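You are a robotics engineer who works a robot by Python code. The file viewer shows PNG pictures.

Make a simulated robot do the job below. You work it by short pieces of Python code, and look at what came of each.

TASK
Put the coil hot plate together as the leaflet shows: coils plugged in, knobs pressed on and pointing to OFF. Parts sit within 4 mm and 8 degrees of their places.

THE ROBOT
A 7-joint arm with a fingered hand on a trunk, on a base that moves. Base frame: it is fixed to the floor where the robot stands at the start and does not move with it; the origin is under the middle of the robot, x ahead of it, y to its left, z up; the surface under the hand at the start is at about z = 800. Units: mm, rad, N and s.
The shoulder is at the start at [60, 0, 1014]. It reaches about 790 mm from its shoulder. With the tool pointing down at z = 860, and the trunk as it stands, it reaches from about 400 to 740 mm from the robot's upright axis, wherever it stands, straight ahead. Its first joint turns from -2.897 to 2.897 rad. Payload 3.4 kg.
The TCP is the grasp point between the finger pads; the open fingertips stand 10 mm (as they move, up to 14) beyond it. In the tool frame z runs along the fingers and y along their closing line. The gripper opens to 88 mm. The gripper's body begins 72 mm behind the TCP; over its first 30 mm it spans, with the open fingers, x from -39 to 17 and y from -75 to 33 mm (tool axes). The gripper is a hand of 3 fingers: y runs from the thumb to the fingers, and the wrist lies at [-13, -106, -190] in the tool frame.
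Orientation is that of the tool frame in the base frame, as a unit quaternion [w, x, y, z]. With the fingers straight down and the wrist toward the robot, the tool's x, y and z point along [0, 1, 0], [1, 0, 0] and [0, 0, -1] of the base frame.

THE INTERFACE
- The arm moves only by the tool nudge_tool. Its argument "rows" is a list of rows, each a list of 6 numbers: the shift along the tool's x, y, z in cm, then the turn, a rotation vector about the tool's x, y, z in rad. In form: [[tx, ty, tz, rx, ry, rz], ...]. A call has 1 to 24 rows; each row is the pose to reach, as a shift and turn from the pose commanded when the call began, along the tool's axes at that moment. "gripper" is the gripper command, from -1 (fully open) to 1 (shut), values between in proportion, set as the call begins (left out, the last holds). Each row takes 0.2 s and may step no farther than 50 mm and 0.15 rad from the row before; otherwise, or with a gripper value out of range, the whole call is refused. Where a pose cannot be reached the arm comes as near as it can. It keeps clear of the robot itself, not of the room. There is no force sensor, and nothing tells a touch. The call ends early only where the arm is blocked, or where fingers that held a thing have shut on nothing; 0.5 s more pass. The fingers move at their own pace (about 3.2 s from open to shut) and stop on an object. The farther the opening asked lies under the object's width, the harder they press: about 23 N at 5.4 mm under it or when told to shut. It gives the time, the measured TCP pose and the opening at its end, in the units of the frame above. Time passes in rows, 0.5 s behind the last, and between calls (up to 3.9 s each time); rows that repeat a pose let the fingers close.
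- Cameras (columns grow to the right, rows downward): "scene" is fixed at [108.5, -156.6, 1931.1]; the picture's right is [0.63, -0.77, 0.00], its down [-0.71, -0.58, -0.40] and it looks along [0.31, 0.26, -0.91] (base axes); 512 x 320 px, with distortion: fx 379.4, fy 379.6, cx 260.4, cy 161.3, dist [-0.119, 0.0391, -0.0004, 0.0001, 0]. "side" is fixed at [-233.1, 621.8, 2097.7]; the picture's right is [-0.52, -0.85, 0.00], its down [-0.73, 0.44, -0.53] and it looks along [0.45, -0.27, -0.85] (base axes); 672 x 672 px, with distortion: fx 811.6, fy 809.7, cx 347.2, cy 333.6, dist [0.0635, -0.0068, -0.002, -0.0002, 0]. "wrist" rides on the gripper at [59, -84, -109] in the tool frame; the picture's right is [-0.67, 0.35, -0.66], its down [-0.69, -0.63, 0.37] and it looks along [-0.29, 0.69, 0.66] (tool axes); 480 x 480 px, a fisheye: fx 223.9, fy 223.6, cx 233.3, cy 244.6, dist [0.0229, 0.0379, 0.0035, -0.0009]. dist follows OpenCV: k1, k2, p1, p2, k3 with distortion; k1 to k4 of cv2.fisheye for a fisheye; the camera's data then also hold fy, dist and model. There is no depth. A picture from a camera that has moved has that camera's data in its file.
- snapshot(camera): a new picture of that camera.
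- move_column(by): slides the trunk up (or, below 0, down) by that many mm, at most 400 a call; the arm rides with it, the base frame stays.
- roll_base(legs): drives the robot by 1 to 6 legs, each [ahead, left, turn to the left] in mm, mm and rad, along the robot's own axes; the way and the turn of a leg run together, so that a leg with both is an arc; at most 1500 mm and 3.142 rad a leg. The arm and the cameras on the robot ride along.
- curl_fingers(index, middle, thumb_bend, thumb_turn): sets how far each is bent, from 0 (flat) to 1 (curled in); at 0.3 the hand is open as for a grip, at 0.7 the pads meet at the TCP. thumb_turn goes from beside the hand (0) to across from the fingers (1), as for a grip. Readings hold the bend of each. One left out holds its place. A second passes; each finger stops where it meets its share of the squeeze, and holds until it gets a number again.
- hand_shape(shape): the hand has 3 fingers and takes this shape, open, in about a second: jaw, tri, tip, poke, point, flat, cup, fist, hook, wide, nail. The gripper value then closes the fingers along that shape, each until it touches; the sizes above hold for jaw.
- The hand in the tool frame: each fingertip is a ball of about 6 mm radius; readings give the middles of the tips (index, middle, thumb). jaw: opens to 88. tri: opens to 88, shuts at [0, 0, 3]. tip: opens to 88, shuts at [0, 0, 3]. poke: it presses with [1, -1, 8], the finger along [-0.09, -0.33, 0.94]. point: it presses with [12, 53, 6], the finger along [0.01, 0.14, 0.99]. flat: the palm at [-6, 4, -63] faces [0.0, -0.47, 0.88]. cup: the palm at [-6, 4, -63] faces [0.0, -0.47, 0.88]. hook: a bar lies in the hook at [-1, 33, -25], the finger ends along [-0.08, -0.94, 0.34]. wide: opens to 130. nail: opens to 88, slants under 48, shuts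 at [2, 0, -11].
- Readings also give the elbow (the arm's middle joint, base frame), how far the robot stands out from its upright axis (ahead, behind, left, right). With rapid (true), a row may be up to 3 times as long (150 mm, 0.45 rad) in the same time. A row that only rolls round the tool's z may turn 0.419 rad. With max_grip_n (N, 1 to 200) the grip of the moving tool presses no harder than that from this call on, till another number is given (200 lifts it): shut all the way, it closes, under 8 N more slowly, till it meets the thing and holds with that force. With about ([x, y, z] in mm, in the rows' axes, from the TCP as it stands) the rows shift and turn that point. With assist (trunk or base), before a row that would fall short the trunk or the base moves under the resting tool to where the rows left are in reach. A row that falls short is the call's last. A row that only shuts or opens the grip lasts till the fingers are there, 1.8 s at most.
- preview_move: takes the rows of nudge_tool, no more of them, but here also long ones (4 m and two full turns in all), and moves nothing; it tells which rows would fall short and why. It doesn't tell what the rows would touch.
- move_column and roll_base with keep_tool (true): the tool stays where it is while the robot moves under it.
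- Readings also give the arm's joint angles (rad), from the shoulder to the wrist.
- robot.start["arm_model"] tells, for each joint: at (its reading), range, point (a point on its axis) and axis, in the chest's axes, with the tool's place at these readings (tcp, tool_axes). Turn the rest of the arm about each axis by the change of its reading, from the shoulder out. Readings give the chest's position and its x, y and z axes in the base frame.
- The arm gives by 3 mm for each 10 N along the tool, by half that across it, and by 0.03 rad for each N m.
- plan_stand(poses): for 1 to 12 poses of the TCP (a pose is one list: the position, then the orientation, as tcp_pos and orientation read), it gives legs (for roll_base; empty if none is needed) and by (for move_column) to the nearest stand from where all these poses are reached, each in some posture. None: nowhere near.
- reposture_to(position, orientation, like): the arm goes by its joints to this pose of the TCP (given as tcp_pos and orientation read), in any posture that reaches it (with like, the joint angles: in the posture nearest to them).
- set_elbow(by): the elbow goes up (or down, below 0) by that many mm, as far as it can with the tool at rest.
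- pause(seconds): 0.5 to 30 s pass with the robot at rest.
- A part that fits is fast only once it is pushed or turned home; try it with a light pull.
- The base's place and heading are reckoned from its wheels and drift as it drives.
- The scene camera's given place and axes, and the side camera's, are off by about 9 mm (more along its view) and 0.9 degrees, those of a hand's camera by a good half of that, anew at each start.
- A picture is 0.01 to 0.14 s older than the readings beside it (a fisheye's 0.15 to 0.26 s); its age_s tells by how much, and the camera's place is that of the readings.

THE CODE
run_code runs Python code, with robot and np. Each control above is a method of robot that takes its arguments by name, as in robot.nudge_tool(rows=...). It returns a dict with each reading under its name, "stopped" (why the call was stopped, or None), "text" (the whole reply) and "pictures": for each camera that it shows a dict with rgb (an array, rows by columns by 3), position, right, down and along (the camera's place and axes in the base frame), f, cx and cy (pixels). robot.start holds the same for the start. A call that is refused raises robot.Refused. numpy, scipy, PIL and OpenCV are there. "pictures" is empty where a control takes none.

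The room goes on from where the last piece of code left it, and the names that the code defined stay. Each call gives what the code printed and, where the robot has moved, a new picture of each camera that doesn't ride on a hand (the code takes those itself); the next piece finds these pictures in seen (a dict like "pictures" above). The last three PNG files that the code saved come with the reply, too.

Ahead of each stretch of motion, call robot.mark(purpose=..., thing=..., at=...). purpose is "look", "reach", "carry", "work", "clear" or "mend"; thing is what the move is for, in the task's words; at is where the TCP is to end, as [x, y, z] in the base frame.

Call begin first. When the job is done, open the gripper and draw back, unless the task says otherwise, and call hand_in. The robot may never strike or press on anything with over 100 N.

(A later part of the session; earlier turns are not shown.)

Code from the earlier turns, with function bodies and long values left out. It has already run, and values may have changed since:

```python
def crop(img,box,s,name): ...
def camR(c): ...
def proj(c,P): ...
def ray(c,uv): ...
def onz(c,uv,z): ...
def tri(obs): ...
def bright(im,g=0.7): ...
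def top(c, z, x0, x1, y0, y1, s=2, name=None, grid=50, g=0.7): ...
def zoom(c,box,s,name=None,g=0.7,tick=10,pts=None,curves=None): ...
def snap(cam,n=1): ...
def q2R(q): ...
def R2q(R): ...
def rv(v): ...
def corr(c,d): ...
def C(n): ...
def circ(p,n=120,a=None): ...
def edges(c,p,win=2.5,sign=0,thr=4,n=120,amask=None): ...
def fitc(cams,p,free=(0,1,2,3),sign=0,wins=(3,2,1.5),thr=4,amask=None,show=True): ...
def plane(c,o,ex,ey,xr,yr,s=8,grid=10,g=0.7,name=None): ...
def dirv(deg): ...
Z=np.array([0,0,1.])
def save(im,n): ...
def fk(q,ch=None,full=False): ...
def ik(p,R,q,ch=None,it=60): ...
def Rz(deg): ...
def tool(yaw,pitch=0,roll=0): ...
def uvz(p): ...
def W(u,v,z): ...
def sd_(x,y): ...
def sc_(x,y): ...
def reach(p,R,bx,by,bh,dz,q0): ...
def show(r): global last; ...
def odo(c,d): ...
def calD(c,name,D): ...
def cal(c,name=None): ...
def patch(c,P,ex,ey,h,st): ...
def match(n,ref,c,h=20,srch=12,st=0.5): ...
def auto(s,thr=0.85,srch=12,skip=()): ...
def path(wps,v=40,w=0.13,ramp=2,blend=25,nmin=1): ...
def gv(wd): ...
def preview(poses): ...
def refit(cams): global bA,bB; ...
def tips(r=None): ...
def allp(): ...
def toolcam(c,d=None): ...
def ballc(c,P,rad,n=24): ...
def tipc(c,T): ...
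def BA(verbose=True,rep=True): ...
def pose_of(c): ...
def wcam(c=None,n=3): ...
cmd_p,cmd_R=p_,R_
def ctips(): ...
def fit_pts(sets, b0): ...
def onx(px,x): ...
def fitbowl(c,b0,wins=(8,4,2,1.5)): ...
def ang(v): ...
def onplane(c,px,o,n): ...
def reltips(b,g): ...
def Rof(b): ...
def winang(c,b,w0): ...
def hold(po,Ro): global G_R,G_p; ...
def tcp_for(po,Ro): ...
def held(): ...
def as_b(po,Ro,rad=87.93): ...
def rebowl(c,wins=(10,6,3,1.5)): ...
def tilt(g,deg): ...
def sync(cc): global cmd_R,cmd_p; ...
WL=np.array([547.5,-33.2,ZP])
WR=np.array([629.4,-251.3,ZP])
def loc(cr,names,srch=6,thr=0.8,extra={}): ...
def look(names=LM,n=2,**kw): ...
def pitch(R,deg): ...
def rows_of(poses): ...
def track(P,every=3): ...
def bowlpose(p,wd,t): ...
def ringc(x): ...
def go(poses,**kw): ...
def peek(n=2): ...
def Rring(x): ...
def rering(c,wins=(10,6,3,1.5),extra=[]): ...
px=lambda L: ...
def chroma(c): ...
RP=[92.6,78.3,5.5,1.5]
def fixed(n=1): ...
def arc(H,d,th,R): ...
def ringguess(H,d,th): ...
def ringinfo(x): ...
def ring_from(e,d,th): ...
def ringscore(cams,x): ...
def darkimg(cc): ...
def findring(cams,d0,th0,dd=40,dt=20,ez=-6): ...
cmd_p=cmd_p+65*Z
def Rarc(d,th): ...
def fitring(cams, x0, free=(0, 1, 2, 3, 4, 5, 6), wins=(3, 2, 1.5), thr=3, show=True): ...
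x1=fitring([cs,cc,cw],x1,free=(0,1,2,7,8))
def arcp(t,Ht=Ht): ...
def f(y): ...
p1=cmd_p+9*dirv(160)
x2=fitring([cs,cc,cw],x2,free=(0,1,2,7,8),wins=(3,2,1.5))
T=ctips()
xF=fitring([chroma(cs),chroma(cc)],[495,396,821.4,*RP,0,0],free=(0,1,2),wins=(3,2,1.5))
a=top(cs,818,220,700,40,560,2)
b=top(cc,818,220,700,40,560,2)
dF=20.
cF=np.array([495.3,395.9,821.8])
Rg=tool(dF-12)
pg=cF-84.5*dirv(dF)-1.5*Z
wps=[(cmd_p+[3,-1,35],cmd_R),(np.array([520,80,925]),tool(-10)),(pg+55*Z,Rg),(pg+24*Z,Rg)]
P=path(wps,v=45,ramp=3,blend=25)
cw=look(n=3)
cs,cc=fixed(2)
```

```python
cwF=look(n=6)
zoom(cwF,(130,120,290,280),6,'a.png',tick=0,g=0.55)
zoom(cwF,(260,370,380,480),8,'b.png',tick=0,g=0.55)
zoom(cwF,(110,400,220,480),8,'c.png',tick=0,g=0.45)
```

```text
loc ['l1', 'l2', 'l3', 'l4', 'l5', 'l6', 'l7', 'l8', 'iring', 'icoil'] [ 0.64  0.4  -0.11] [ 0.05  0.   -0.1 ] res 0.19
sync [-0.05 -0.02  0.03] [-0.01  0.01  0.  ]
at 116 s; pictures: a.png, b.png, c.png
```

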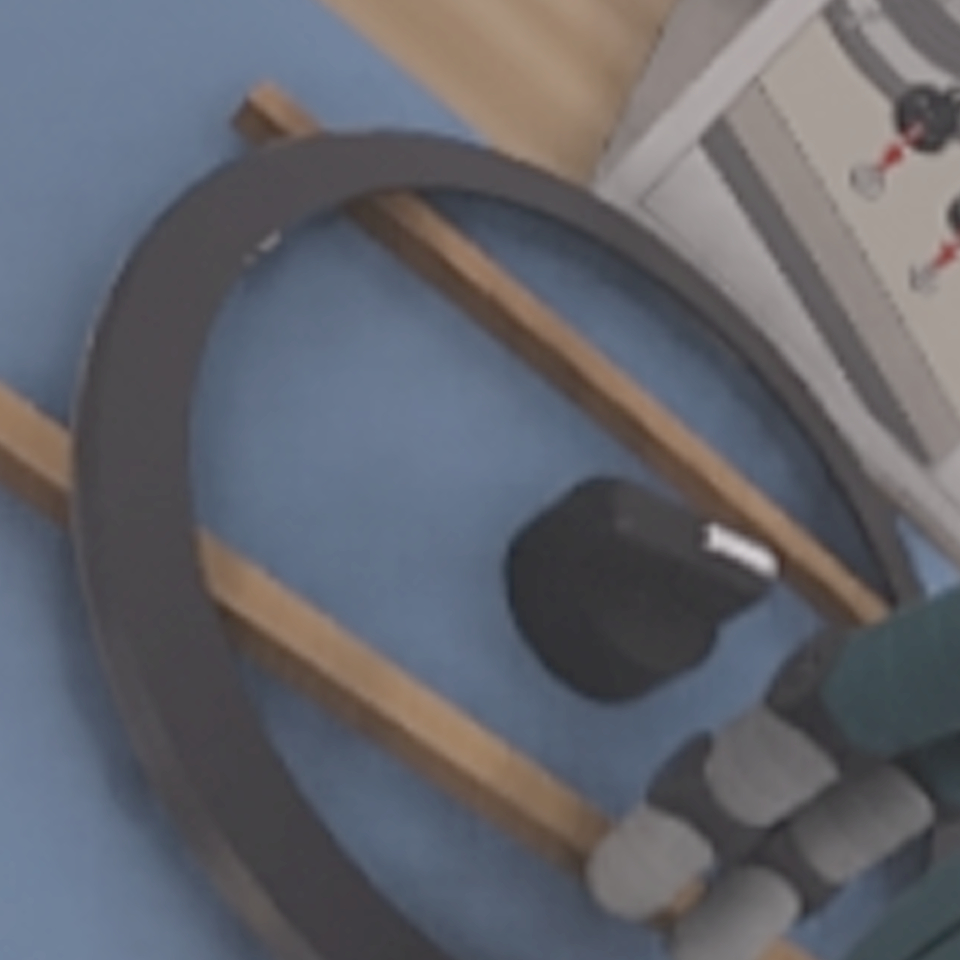

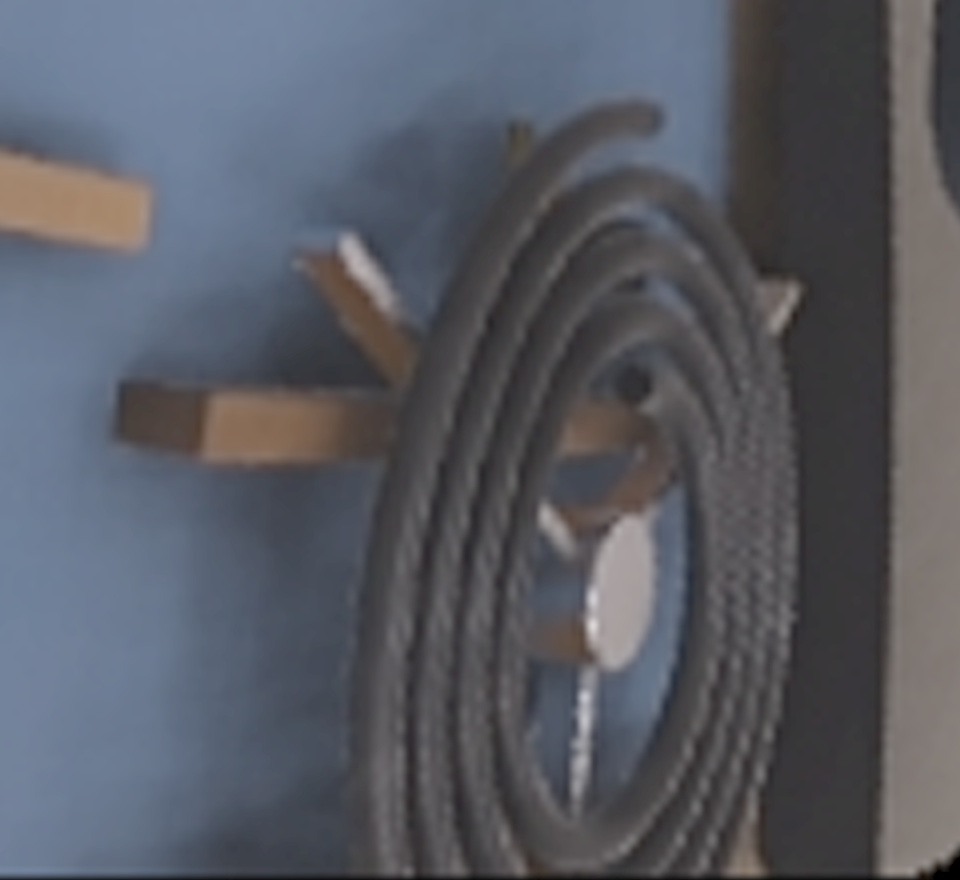

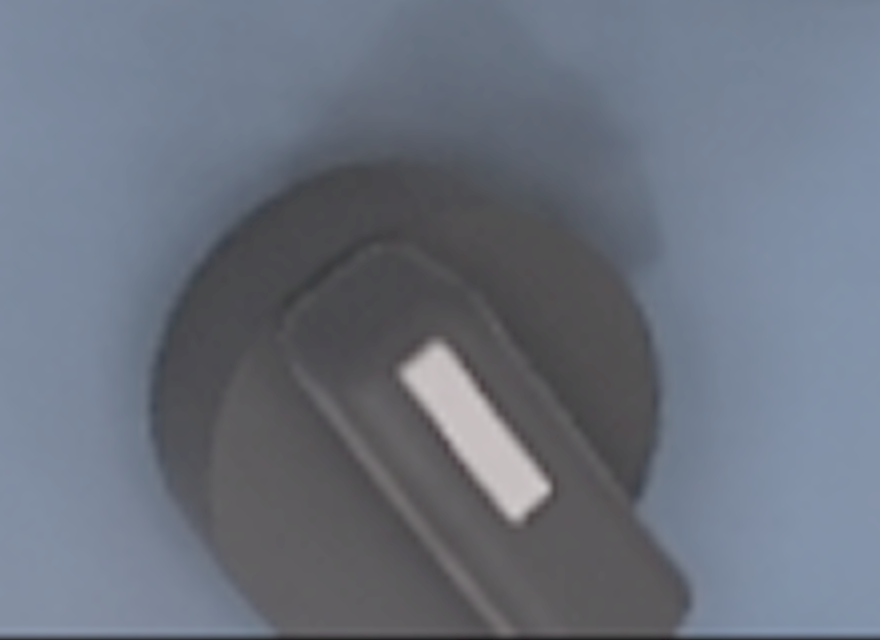

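```python
r=go(path([(pg+0.5*Z,Rg)],v=10,ramp=1))
r=go([(cmd_p,cmd_R)],gripper=1,max_grip_n=10)
cw=look(n=3); cs,cc=fixed(2)
Hm=cF+92.6*dirv(dF); Hm[2]=808.5
x2=fitring([chroma(cs),chroma(cc),chroma(cw)],ringguess(Hm,dF,8),free=(0,1,2,7,8),wins=(8,5,3,2,1.5)); H,d,th=ringinfo(x2); print(ang(x2[:3]-cmd_p),cmd_p)
zoom(cs,(170,280,330,440),6,'a.png',tick=0,curves=ringc(x2))
zoom(cw,(0,0,480,480),2,'c.png',tick=0,curves=ringc(x2))
```

```text
{'stopped': None, 'time_s': 117.0, 'tcp_pos': [413.9, 370.2, 820.6], 'orientation': [-0.002, 0.656, 0.754, 0.001], 'grip_width': 28.7, 'bend': [0.56, 0.56, 0.57, 1.0], 'fingertips': [[5.6, 21.0, 4.4], [-8.9, 21.6, 2.4], [-1.4, -21.5, 3.7]], 'joint angles': [-1.388, 0.937, -0.78, 1.827, 0.072, 0.253, 1.103], 'robot x, y, heading': [74.1, -35.8, 0.36], 'chest position': [71.7, -34.9, 1079.3]}
rows 4 meas-cmd [-2.   3.2 -0.2] [ 0.24  0.1  -0.05]
{'stopped': None, 'time_s': 118.6, 'tcp_pos': [414.1, 370.2, 820.6], 'orientation': [-0.001, 0.656, 0.754, 0.002], 'grip_width': 7.5, 'bend': [0.71, 0.7, 0.67, 1.0], 'fingertips': [[5.2, 5.2, 1.9], [-9.2, 8.2, 1.4], [-0.1, -3.2, 0.0]], 'joint angles': [-1.388, 0.937, -0.782, 1.827, 0.072, 0.253, 1.103], 'robot x, y, heading': [74.1, -35.8, 0.36], 'chest position': [71.8, -34.9, 1079.3]}
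rows 1 meas-cmd [-1.8  3.2 -0.2] [ 0.25 -0.06 -0.05]
loc ['l1', 'l2', 'l3', 'l4', 'l5', 'l6', 'l7', 'l8', 'iring', 'icoil'] [ 0.64  0.13 -0.16] [-0.    0.03 -0.05] res 0.16
sync [-0.99  2.42 -0.05] [ 0.21  0.09 -0.01]
[498.87 395.04 827.7   92.6   78.3    5.5    1.5 ] [-6.89 -2.61] 792 med 0.18 bias 0.02 sd [0.13 0.07 0.15]
dir 20.8 th 7.4 H [584.09 427.34 810.38] edge in tool [ -3.45  10.77 -15.52]
16.967334771880626 [414.91 369.42 820.75]
at 119 s; pictures: scene, side, a.png, c.png
```

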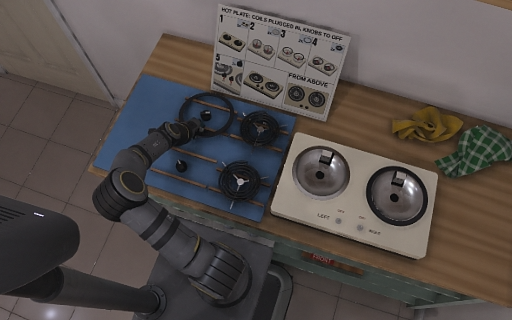

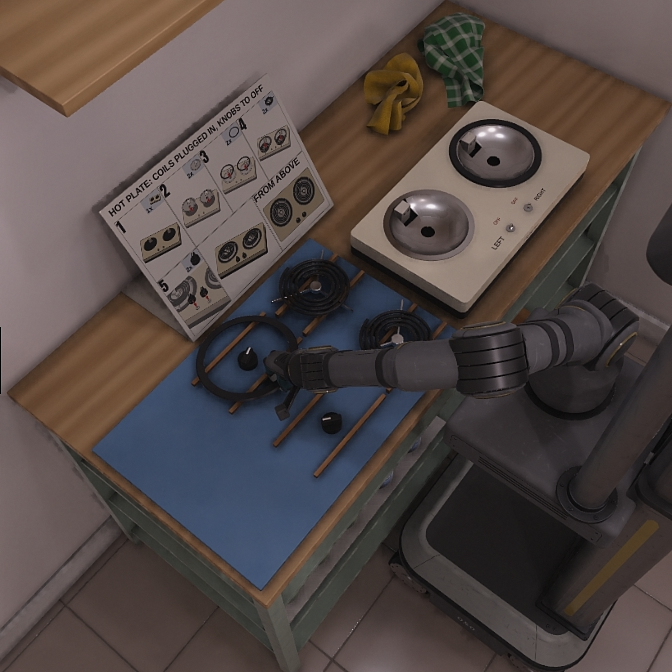

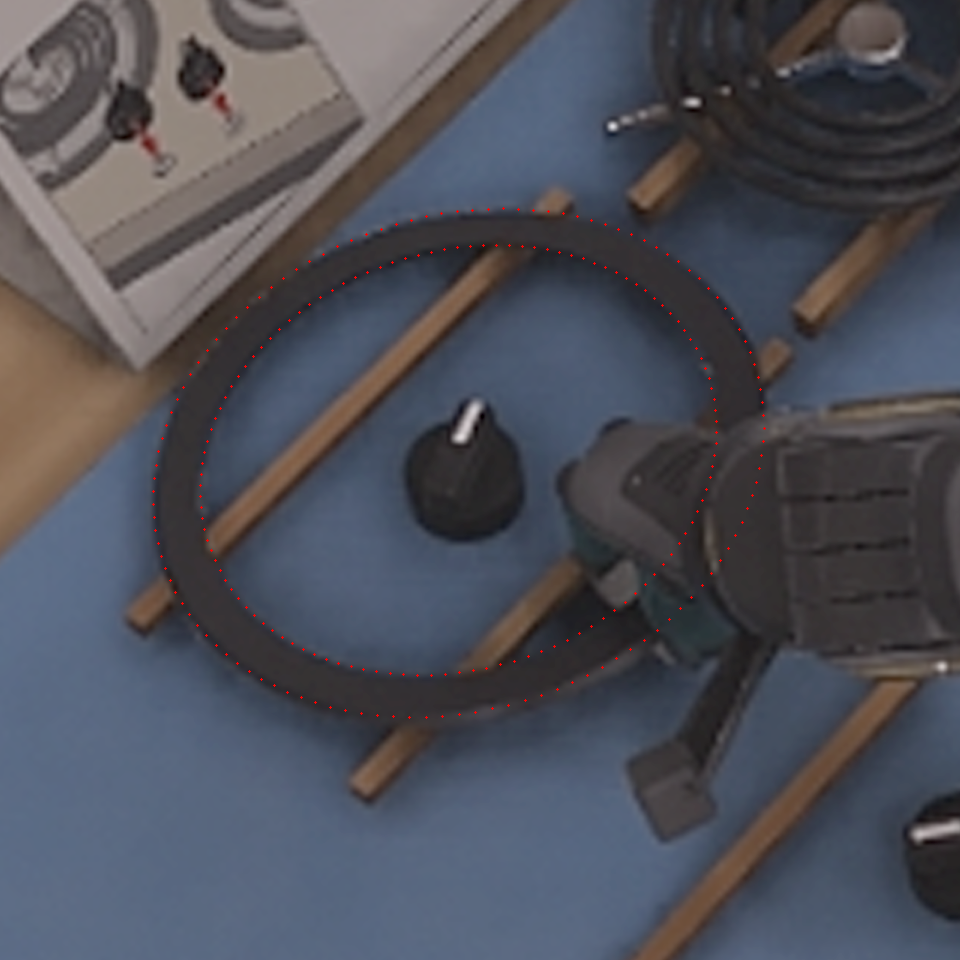

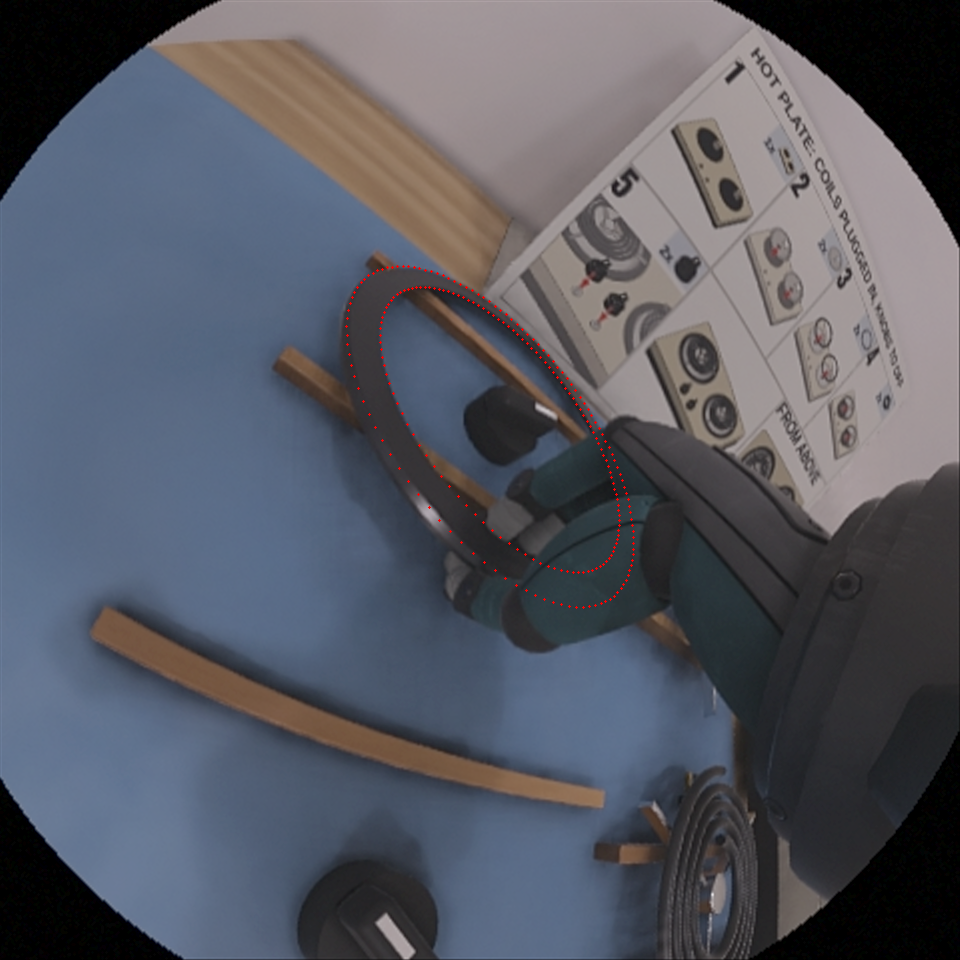

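```python
Hm=H.copy(); Hm[2]=808.5; d1=19.0
a0=arc(Hm,d1,7.4,Rarc(d1,7.4)); print(a0[0]-cmd_p)
wps=[arc(Hm-np.interp(t,[7,30],[0,2])*dirv(d1),d1,t,Rarc(d1,t)) for t in [17,27,37,47,57,67,77,86]]
wps.append((wps[-1][0]+[0,0,30],Rarc(d1,90)))
P=path(wps,v=19,ramp=3,blend=8); print(len(P)); track(P)
dL=48.; WLb=np.array([547.9,-32.3,871.5])
HtL=WLb+99*dirv(dL)
robot.mark(purpose='carry',thing='ring',at=[float(v) for v in arc(HtL,dL,8,Rarc(dL,8))[0]])
r=go(P)
cw=look(n=2); cs,cc=fixed(2)
x1=findring([cs,cc,cw],d1,88,dd=24,dt=4,ez=-8); H,d,th=ringinfo(x1)
zoom(cs,(100,220,330,440),4,'a.png',tick=0,curves=ringc(x1))
zoom(cw,(0,0,480,480),2,'c.png',tick=0,curves=ringc(x1))
```

```text
[ 2.53  1.82 -2.23]
18
1 [-1.38  0.93 -0.78  1.82  0.07  0.26  1.09] 0.0
4 [-1.36  0.84 -0.81  1.79  0.03  0.35  1.04] 0.0
7 [-1.29  0.77 -0.82  1.67  0.02  0.49  0.97] 0.0
10 [-1.17  0.82 -0.81  1.45  0.03  0.63  0.94] 0.0
13 [-1.01  0.95 -0.79  1.13  0.07  0.79  0.95] 0.0
16 [-0.9   1.04 -0.79  0.86  0.08  0.94  0.96] 0.0
18 [-0.9   1.04 -0.8   0.84  0.08  0.96  0.96] 0.0
{'stopped': 'stopped in row 13: the held thing left the tool; the commanded pose is now the measured one', 'time_s': 121.6, 'tcp_pos': [535.4, 411.2, 963.6], 'orientation': [0.019, 0.701, 0.713, 0.02], 'grip_width': 0.0, 'bend': [0.71, 0.71, 0.71, 1.0], 'fingertips': [[5.9, 2.6, 2.4], [-9.0, 3.2, 1.5], [-0.7, -3.0, 1.0]], 'joint angles': [-1.059, 0.909, -0.796, 1.232, 0.052, 0.733, 0.949], 'robot x, y, heading': [74.1, -35.8, 0.36], 'chest position': [72.2, -34.8, 1079.3]}
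rows 18 meas-cmd [-39.2  -12.91 -41.34] [0.09 1.84 3.97]
Traceback (most recent call last):
  File "code83", line 9, in <module>
    r=go(P)
  File "code50", line 7, in go
    r=_go(poses,**kw)
  File "code15", line 76, in go
    if r['stopped']: raise RuntimeError(r['text'])
                     ^^^^^^^^^^^^^^^^^^^^^^^^^^^^^
RuntimeError: time_s: 121.6
tcp_pos: [535.4, 411.2, 963.6]
orientation: [0.019, 0.701, 0.713, 0.02]
grip_width: 0.0
shape: jaw
bend: [0.71, 0.71, 0.71, 1.0]
fingertips: [[5.9, 2.6, 2.4], [-9.0, 3.2, 1.5], [-0.7, -3.0, 1.0]]
joint angles: [-1.059, 0.909, -0.796, 1.232, 0.052, 0.733, 0.949]
elbow: [187.3, 199.5, 1221.3]
joints allow a turn about the tool's z of: [0.698, -1.92]
trunk travel left (down, up): [-553.0, 37.0]
robot x, y, heading: [74.1, -35.8, 0.36]
stands out: [624.0, 258.0, 367.0, 264.0]
chest position: [72.2, -34.8, 1079.3]
chest axes: [[0.9362, 0.3516, 0.0], [-0.3516, 0.9362, -0.0012], [-0.0004, 0.0011, 1.0]]
stopped in row 13: the held thing left the tool; the commanded pose is now the measured one
at 122 s; pictures: scene, side
```

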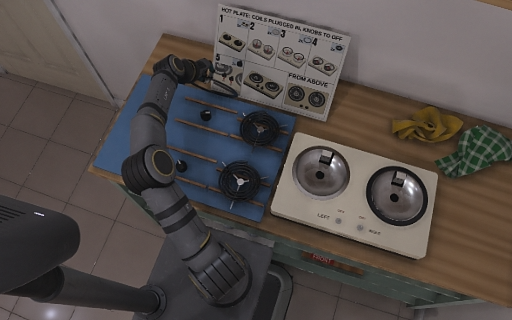

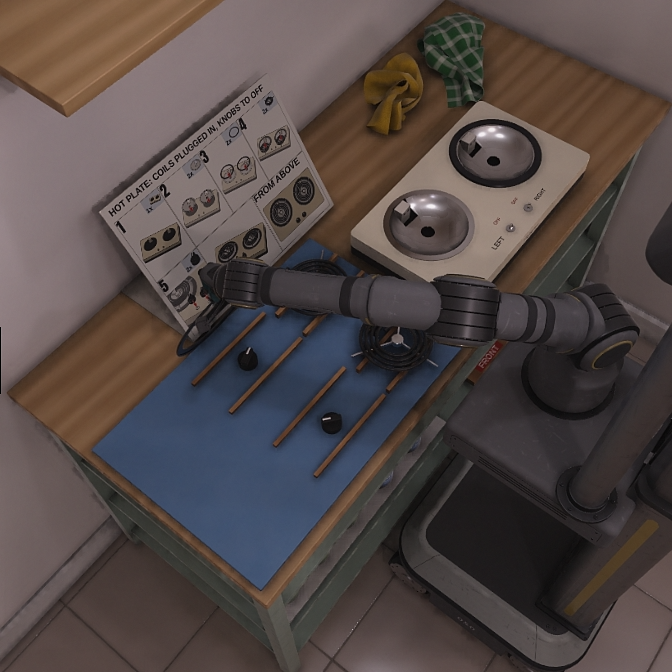

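```python
cw=look(n=2); cs,cc=fixed(2)
x1=findring([cs,cc,cw],d1,73,dd=24,dt=8,ez=-8); H,d,th=ringinfo(x1)
zoom(cs,(100,220,330,440),4,'a.png',tick=0,curves=ringc(x1))
zoom(cw,(0,0,480,480),2,'c.png',tick=0,curves=ringc(x1))
```

```text
loc ['tOFFL', 'l1', 'l8'] [-0.43  1.72  0.03] [0.13 0.04 0.09] res 0.61
sync [-40.05 -14.27 -41.87] [-0.08  2.14  4.13]
146.16676 (np.float64(19.0), np.int64(71), 0)
[565.1  417.8  893.78  92.6   78.3    5.5    1.5 ] [-66.83 -24.39] 859 med 0.46 bias 0.01 sd [0.43 0.13 0.76]
dir 20.0 th 71.1 H [588.34 426.28 804.38] edge in tool [-1.32  5.63 -4.04]
at 122 s; pictures: a.png, c.png
```

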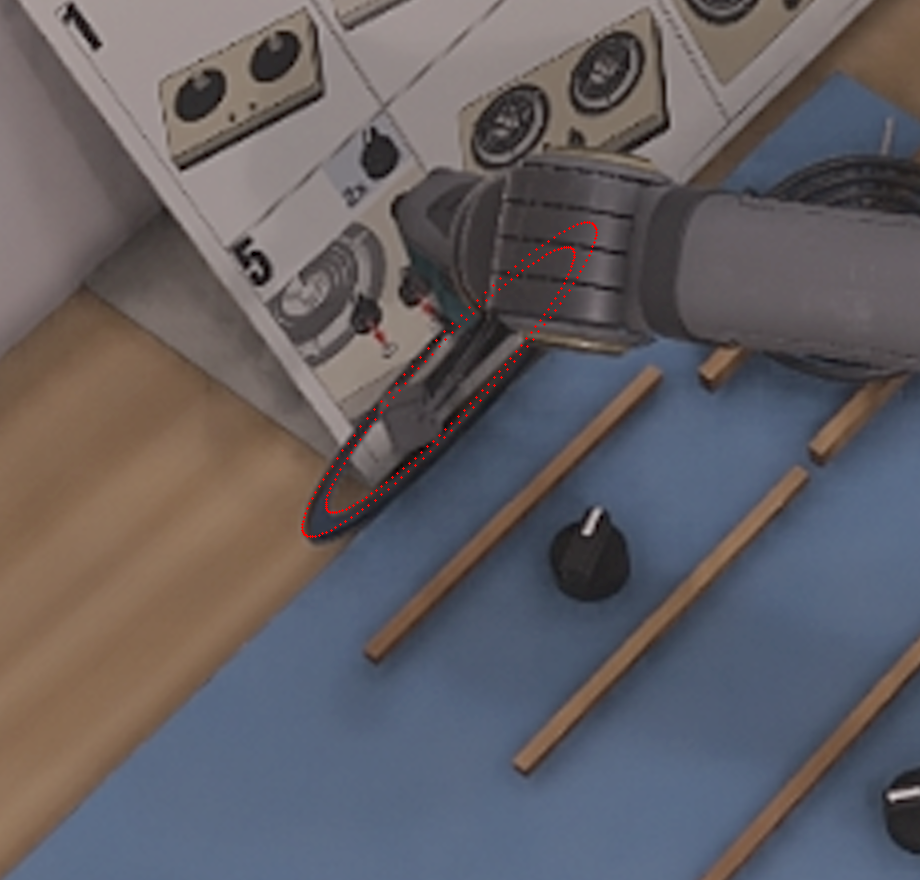

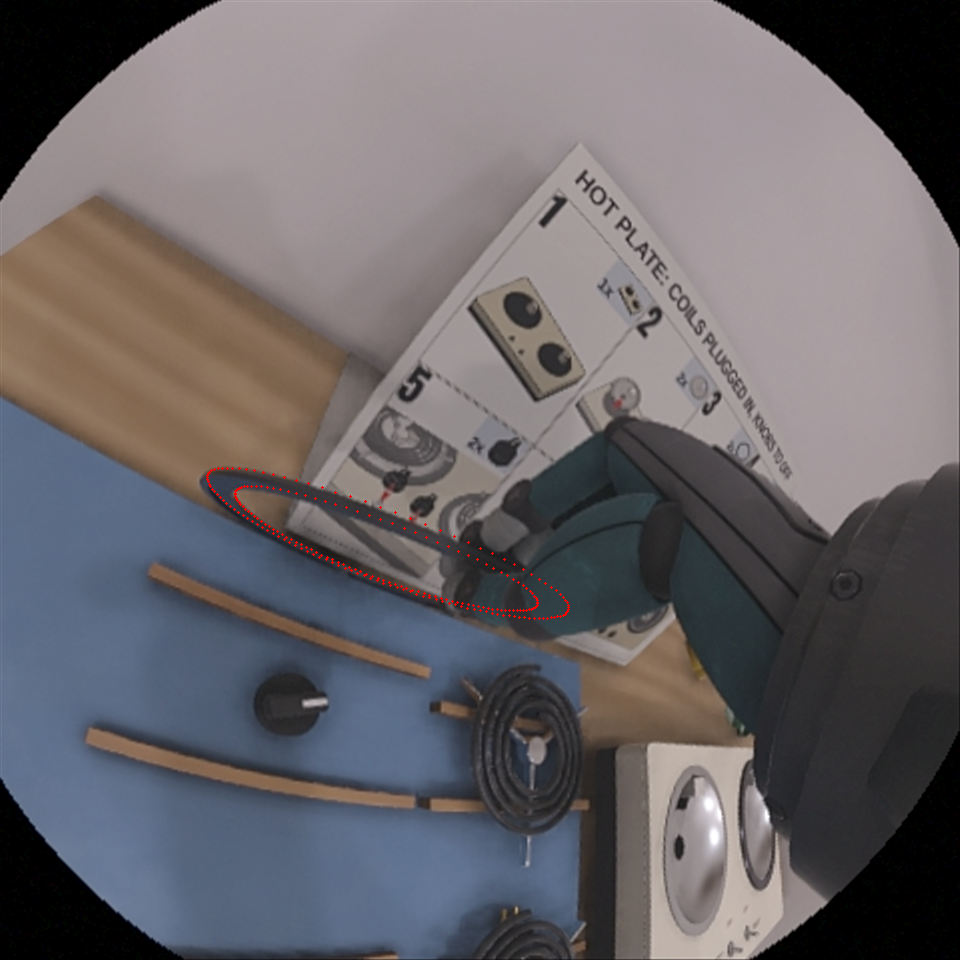

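```python
cwF2=cw
pa,Ra=arc(Hm-3*dirv(d1),d1,87,Rarc(d1,87))
pb,Rb_=arc(HtL,dL,89,Rarc(dL,90)); pb=pb+[0,0,14]+3*dirv(dL+90)
wps=[arc(Hm-2*dirv(d1),d1,80,Rarc(d1,80)),(pa,Ra),(pa+[0,0,35],Rarc(d1,90)),(pa+[4,-70,78],Rarc(d1+4,90)),(pb+[-6,60,10],Rarc(dL-4,90)),(pb,Rb_)]
P=path(wps,v=27,ramp=4,blend=12); print(len(P)); track(P)
r=go(P)
cw=look(n=2); cs,cc=fixed(2)
x1=findring([cs,cc,cw],dL,88,dd=24,dt=4,ez=-8); H,d,th=ringinfo(x1); print((H-WLb)@dirv(dL),(H-WLb)@dirv(dL+90))
zoom(cs,(280,80,510,300),4,'a.png',tick=0,curves=ringc(x1))
zoom(cw,(0,0,480,480),2,'c.png',tick=0,curves=ringc(x1))
```

```text
23
1 [-1.04  0.92 -0.79  1.2   0.06  0.75  0.95] 0.0
4 [-0.9   1.06 -0.78  0.88  0.08  0.9   0.97] 0.0
7 [-0.94  0.85 -0.81  1.09  0.05  0.85  0.84] 0.0
10 [-0.95  0.59 -0.82  1.43  0.01  0.66  0.63] 0.0
13 [-0.82  0.36 -0.76  1.67  0.03  0.5   0.33] 0.0
16 [-0.5   0.21 -0.6   1.79  0.25  0.45 -0.17] 0.0
19 [-0.18  0.18 -0.49  1.82  0.62  0.53 -0.77] 0.0
22 [-0.06  0.21 -0.48  1.81  0.77  0.6  -0.99] 0.0
23 [-0.05  0.21 -0.48  1.81  0.77  0.6  -1.01] 0.0
{'stopped': None, 'time_s': 126.6, 'tcp_pos': [613.9, 42.6, 1053.7], 'orientation': [0.024, 0.532, 0.845, 0.04], 'grip_width': 0.0, 'bend': [0.71, 0.71, 0.71, 1.0], 'fingertips': [[6.0, 0.5, 3.0], [-9.5, 1.8, 2.0], [-0.7, -2.2, 0.9]], 'joint angles': [-0.033, 0.206, -0.459, 1.806, 0.77, 0.6, -1.0], 'robot x, y, heading': [74.1, -35.8, 0.36], 'chest position': [72.2, -35.3, 1080.3]}
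rows 23 meas-cmd [ 1.09 -1.54  1.33] [ 0.25 -0.26 -0.38]
loc ['lcL', 'lcR', 'l1', 'l2', 'l3', 'l4', 'l5', 'l6', 'l7', 'l8', 'iring', 'icoil'] [-0.83 -0.89  0.17] [-0.13  0.07  0.08] res 0.14
sync [1.07 1.39 2.7 ] [ 0.36 -0.14 -0.24]
166.27274 (np.float64(48.0), np.int64(92), 0)
[617.42  43.65 983.16  92.6   78.3    5.5    1.5 ] [-60.32 -67.85] 957 med 0.32 bias -0.39 sd [0.1  0.05 0.18]
dir 48.4 th 90.8 H [612.92  38.59 890.64] edge in tool [-3.37  2.55 -6.21]
96.1862687719555 -0.8874916952786752
at 127 s; pictures: scene, side, a.png, c.png
```

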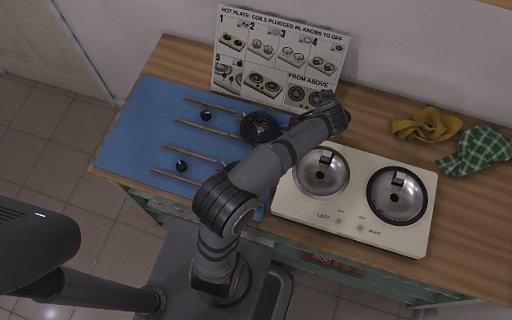

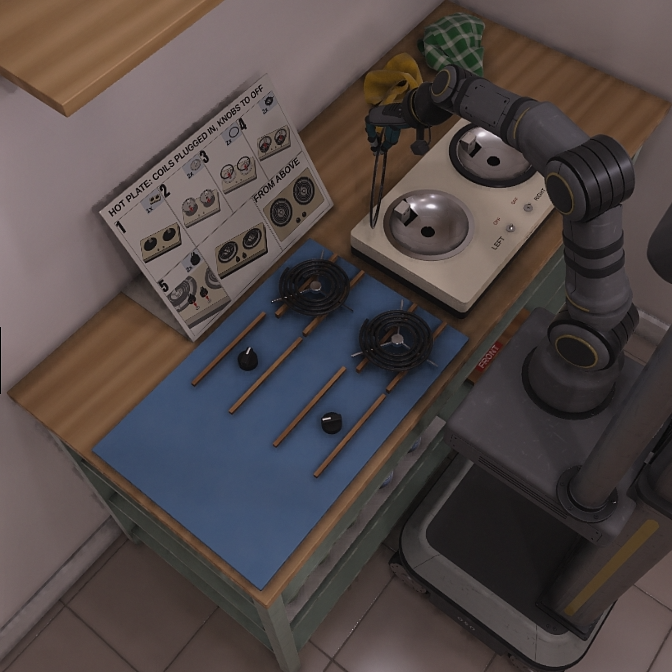

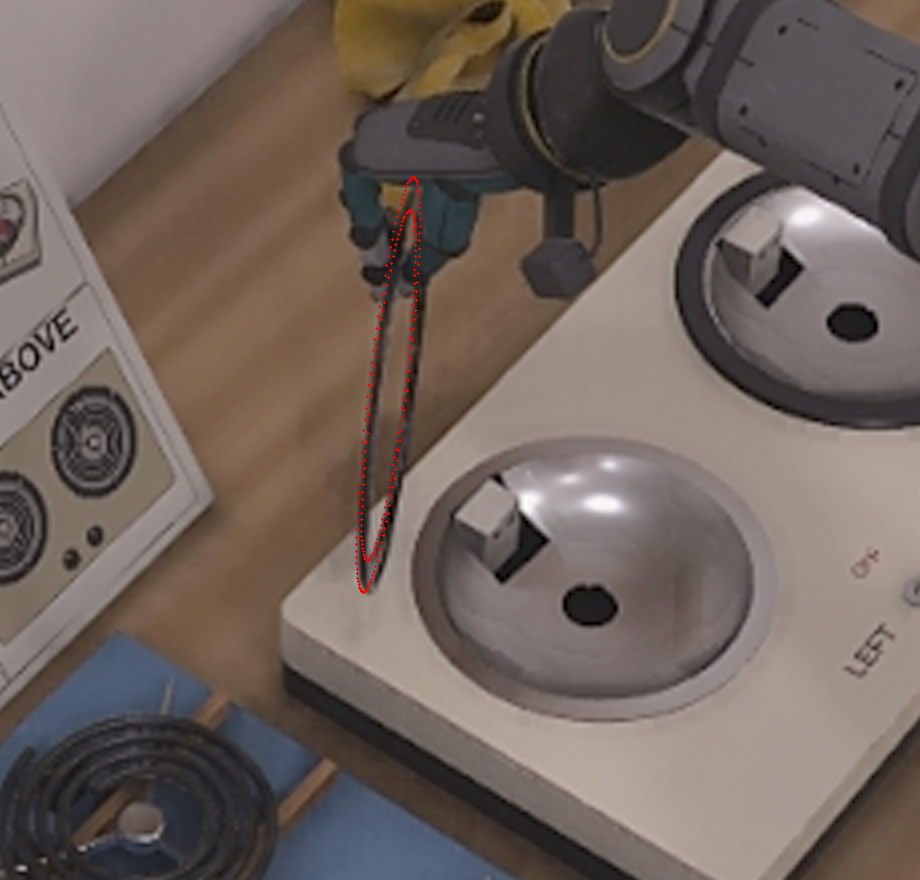

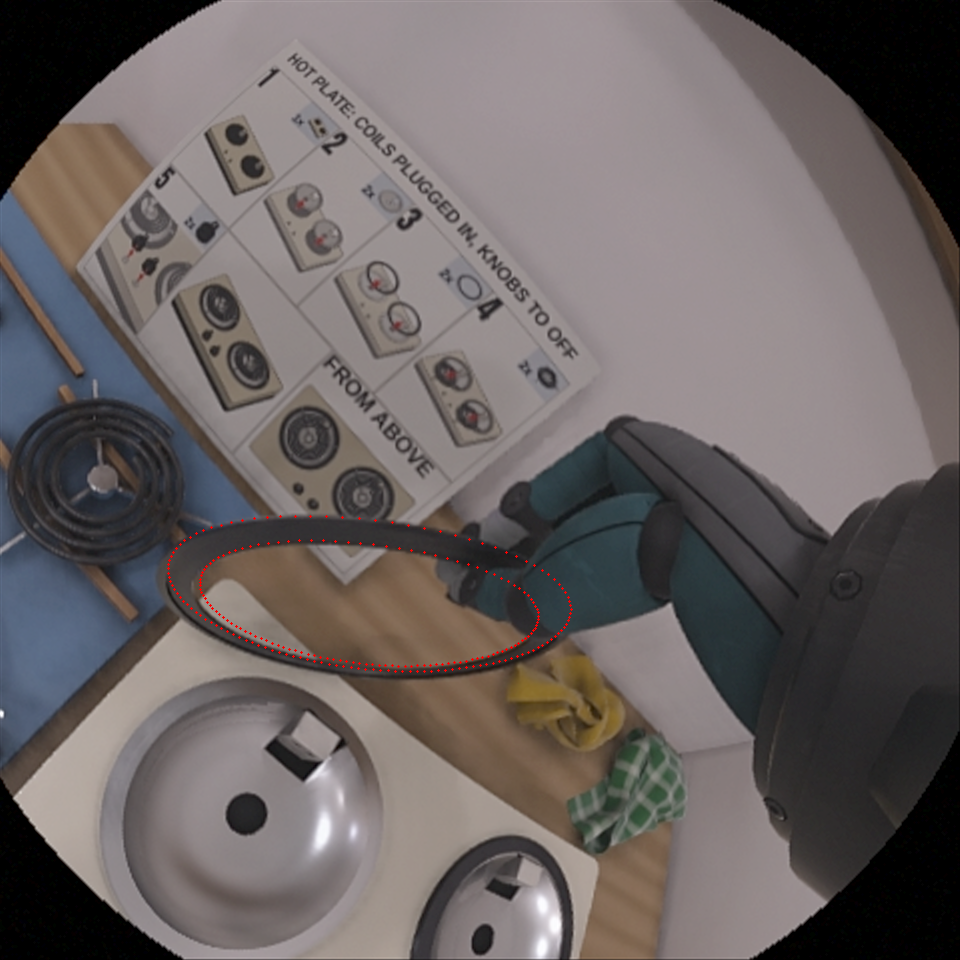

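```python
cwF3=cw
def arc2(H,d,th,R):
    t=np.radians(th); e=H+170.9*(-np.cos(t)*dirv(d)+np.sin(t)*Z)+4*(np.sin(t)*dirv(d)+np.cos(t)*Z)
    off=np.array([np.interp(th,[10,45,90],[-1,-3,-3.4]),np.interp(th,[7,45,90],[6,6,2.5]),np.interp(th,[7,17,45,90],[-19,-18,-13,-6.5])])
    return e-R@off,R
wps=[arc2(WLb+np.interp(t,[10,30,88],[94.5,98,99])*dirv(dL),dL,t,Rarc(dL,t)) for t in [88,80,72,64,56,48,40,32,24,17,12]]
P=path(wps,v=16,ramp=3,blend=8); print(len(P),P[-1][0],(P[-1][0]-WLb)@dirv(dL),(P[-1][0]-WLb)@dirv(dL+90)); track(P)
r=go(P)
cw=look(n=2); cs,cc=fixed(2)
x2=fitring([cs,cc,cw],ringguess(WLb+94*dirv(dL),dL,12),free=(0,1,2,7,8),wins=(6,4,3,2,1.5)); H,d,th=ringinfo(x2); print((H-WLb)@dirv(dL),(H-WLb)@dirv(dL+90), 'flat centre err',H-92.6*dirv(d)-WLb)
fitc([cs,cc,cw],[*WL[:2],850,14],free=(0,1,2,3),sign=1,wins=(3,2,1.5))
zoom(cs,(365,160,495,280),8,'a.png',tick=0,curves=ringc(x2))
zoom(cw,(0,100,380,480),2.6,'c.png',tick=0,curves=ringc(x2))
```

```text
20 [494.65 -88.23 892.44] -77.19485259632573 2.15064221038668
1 [-0.03  0.21 -0.45  1.81  0.78  0.59 -1.01] 0.0
4 [ 0.02  0.19 -0.45  1.89  0.84  0.6  -1.15] 0.0
7 [ 0.09  0.14 -0.47  1.98  0.87  0.67 -1.33] 0.0
10 [ 0.16  0.14 -0.5   2.05  0.92  0.73 -1.53] 0.0
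13 [ 0.24  0.19 -0.51  2.12  1.02  0.75 -1.75] 0.0
16 [ 0.32  0.28 -0.51  2.18  1.17  0.77 -1.99] 0.0
19 [ 0.37  0.37 -0.49  2.19  1.28  0.78 -2.15] 0.0
20 [ 0.38  0.37 -0.49  2.19  1.29  0.78 -2.16] 0.0
{'stopped': None, 'time_s': 131.1, 'tcp_pos': [494.8, -91.4, 887.9], 'orientation': [0.002, 0.44, 0.898, 0.0], 'grip_width': 0.0, 'bend': [0.71, 0.71, 0.71, 1.0], 'fingertips': [[6.0, 0.5, 3.0], [-9.5, 1.8, 2.0], [-0.7, -2.2, 0.9]], 'joint angles': [0.36, 0.394, -0.513, 2.183, 1.309, 0.791, -2.178], 'robot x, y, heading': [74.1, -35.8, 0.36], 'chest position': [72.1, -35.5, 1080.6]}
rows 20 meas-cmd [ 0.15 -3.17 -4.54] [-0.1  -0.21 -0.09]
loc ['tLEFT', 'tOFFL', 'tOFFR', 'lcL', 'lcR', 'l1', 'l2', 'l3', 'l4', 'l5', 'l6', 'l7', 'l8', 'iring', 'icoil'] [-0.63 -0.74  0.79] [-0.09  0.02 -0.07] res 0.26
sync [ 1.72 -1.31 -3.12] [-0.16 -0.01  0.05]
[551.18 -26.89 898.87  92.6   78.3    5.5    1.5 ] [ -9.23 -11.01] 850 med 0.19 bias -0.07 sd [0.1  0.09 0.11]
dir 50.0 th 14.4 H [607.93  40.81 870.55] edge in tool [ -0.3    7.17 -27.53]
94.49861262813972 4.306377221403099 flat centre err [ 0.54  2.15 -0.95]
[547.82 -32.09 850.49  13.47] [] n [120, 120, 50] med 0.10
at 131 s; pictures: scene, side, a.png, c.png
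```

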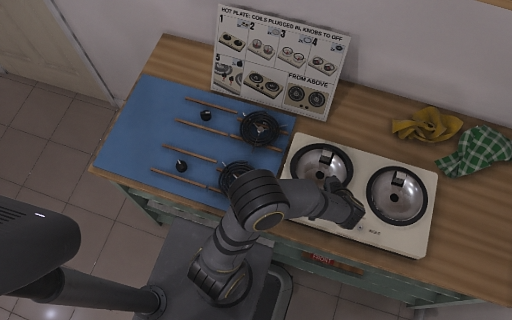

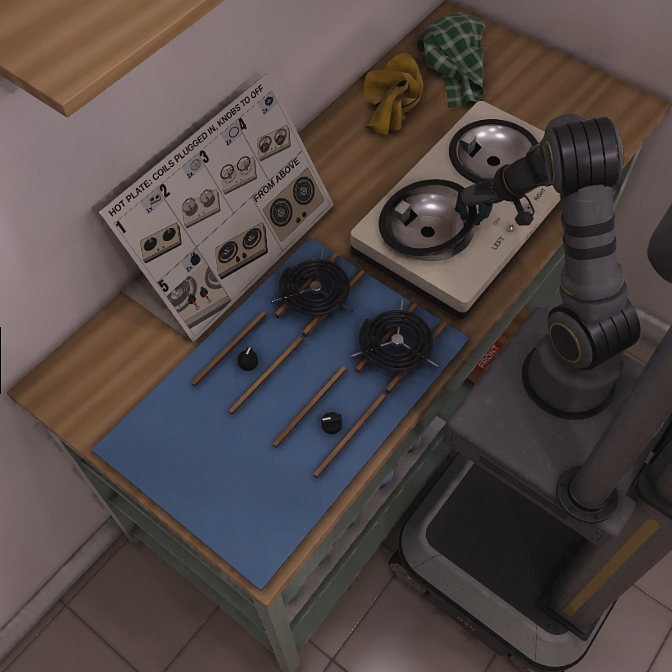

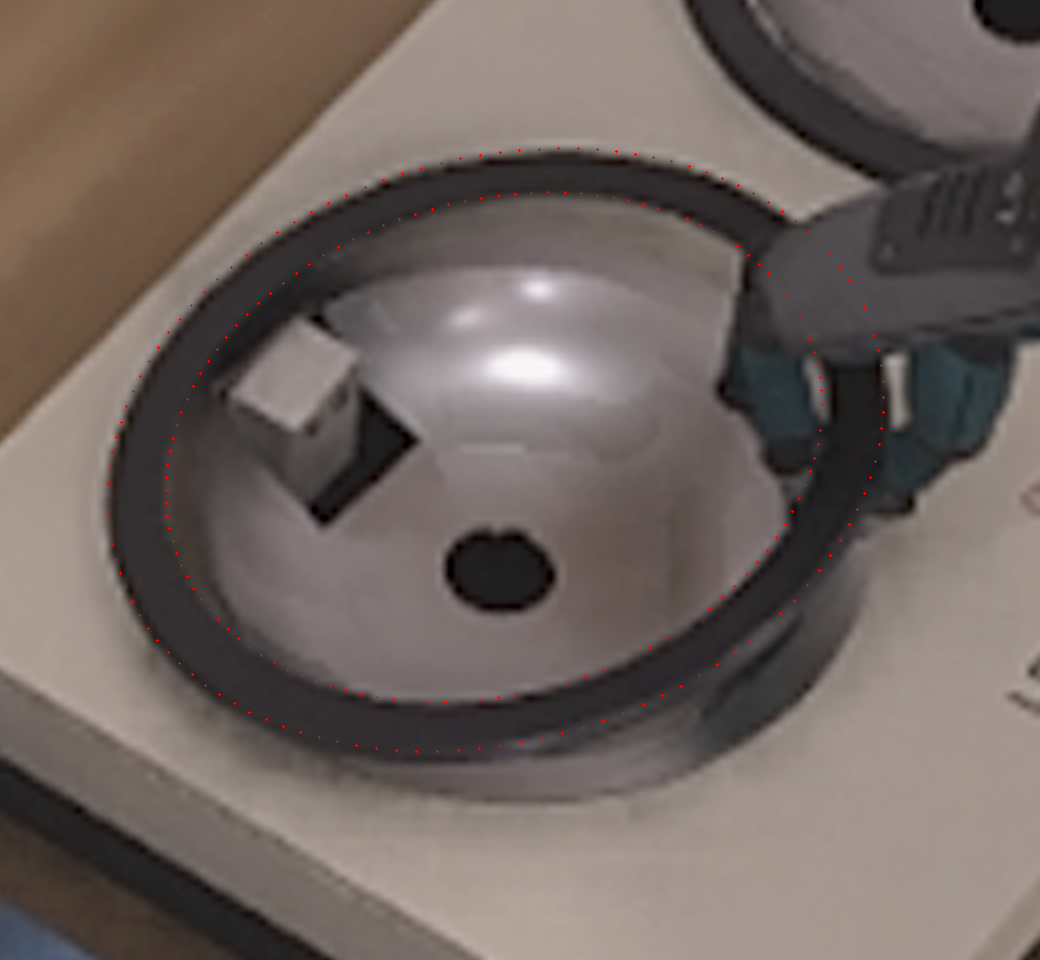

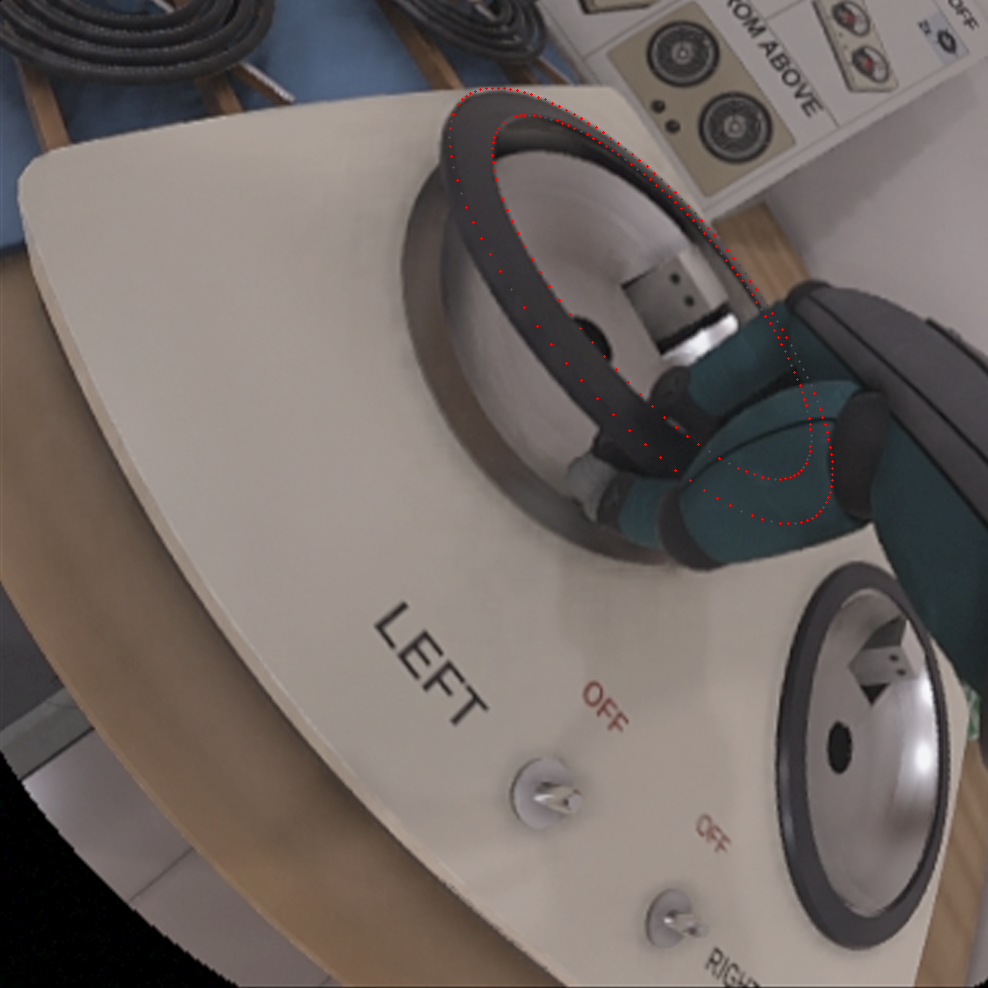

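```python
cSockL=look(n=8)
Rr=tool(dL-10)
dd=ang(WLb-cmd_p); print(dd,cmd_p)
p1=WLb-80.3*dirv(dd)-0.7*dirv(dL+90); p1[2]=884.8
r=go(path([(p1,Rr)],v=6,ramp=1))
p2=p1-5.5*dirv(dd)
r=go([(p1+(p2-p1)*k,Rr) for k in (0.3,0.6,0.85,1)],gripper=gv(28))
cw=look(n=3); cs,cc=fixed(3)
x2=fitring([cs,cc,cw],[*WLb[:2],877,*RP,0,0],free=(0,1,2,7,8),wins=(3,2,1.5))
fitring([cs,cc],x2,free=(0,1,2,7,8),wins=(3,2,1.5))
bL=fitc([cs,cc,cw],[*WL[:2],850,14],free=(0,1,2,3),sign=1,wins=(3,2,1.5))
T=ctips(); print(T,[ (np.linalg.norm((t-x2[:3])[:2]),ang(t-x2[:3])) for t in T])
zoom(cs,(365,160,495,280),8,'a.png',tick=0)
zoom(cw,(100,100,380,380),3.5,'c.png',tick=0)
```

```text
loc ['tLEFT', 'tOFFL', 'tOFFR', 'lcL', 'lcR', 'l1', 'l2', 'l3', 'l4', 'l5', 'l6', 'l7', 'l8', 'iring', 'icoil'] [-0.63 -0.76  0.79] [-0.09  0.02 -0.07] res 0.2
sync [-0.    0.    0.01] [-0.  0. -0.]
47.99904475531481 [496.36 -89.54 889.33]
{'stopped': None, 'time_s': 132.0, 'tcp_pos': [493.3, -94.0, 885.4], 'orientation': [0.001, 0.44, 0.898, 0.0], 'grip_width': 0.0, 'bend': [0.71, 0.71, 0.71, 1.0], 'fingertips': [[6.0, 0.5, 3.0], [-9.5, 1.8, 2.0], [-0.7, -2.2, 0.9]], 'joint angles': [0.37, 0.403, -0.513, 2.183, 1.314, 0.798, -2.194], 'robot x, y, heading': [74.1, -35.8, 0.36], 'chest position': [72.1, -35.5, 1080.6]}
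rows 3 meas-cmd [-1.39 -1.56  0.6 ] [-0.05 -0.1  -0.21]
{'stopped': None, 'time_s': 134.2, 'tcp_pos': [489.2, -97.3, 885.8], 'orientation': [0.002, 0.439, 0.898, -0.001], 'grip_width': 27.0, 'bend': [0.57, 0.58, 0.57, 1.0], 'fingertips': [[4.8, 20.1, 4.2], [-8.3, 18.5, 3.1], [-0.2, -20.7, 1.9]], 'joint angles': [0.379, 0.398, -0.518, 2.192, 1.311, 0.801, -2.206], 'robot x, y, heading': [74.1, -35.8, 0.36], 'chest position': [72.1, -35.5, 1080.6]}
rows 4 meas-cmd [-1.81 -0.77  1.  ] [-0.2  -0.16 -0.1 ]
loc ['tLEFT', 'tOFFL', 'tOFFR', 'lcL', 'lcR', 'l1', 'l2', 'l3', 'l4', 'l5', 'l6', 'l7', 'l8', 'iring', 'icoil'] [ 1.07 -0.85  0.27] [-0.03 -0.02 -0.12] res 0.23
sync [-0.35  0.28  1.39] [-0.2  -0.05 -0.1 ]
[547.63 -32.68 875.93  92.6   78.3    5.5    1.5 ] [-0.18 -0.1 ] 1139 med 0.23 bias -0.03 sd [0.08 0.06 0.09]
[546.85 -32.33 876.74  92.6   78.3    5.5    1.5 ] [-0.17 -0.06] 804 med 0.23 bias -0.03 sd [0.16 0.11 0.24]
[547.05 -33.79 850.37  13.52] [] n [120, 120, 120] med 0.10
[array([503.57, -80.13, 881.95]), array([510.35, -91.44, 883.09]), array([ 474.44, -109.13,  884.33])] [(np.float64(64.74904203880831), -132.88871406249126), (np.float64(69.58598251481034), -122.39651729682355), (np.float64(105.83073701214865), -133.75530243095565)]
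at 134 s; pictures: scene, side, a.png, c.png
```

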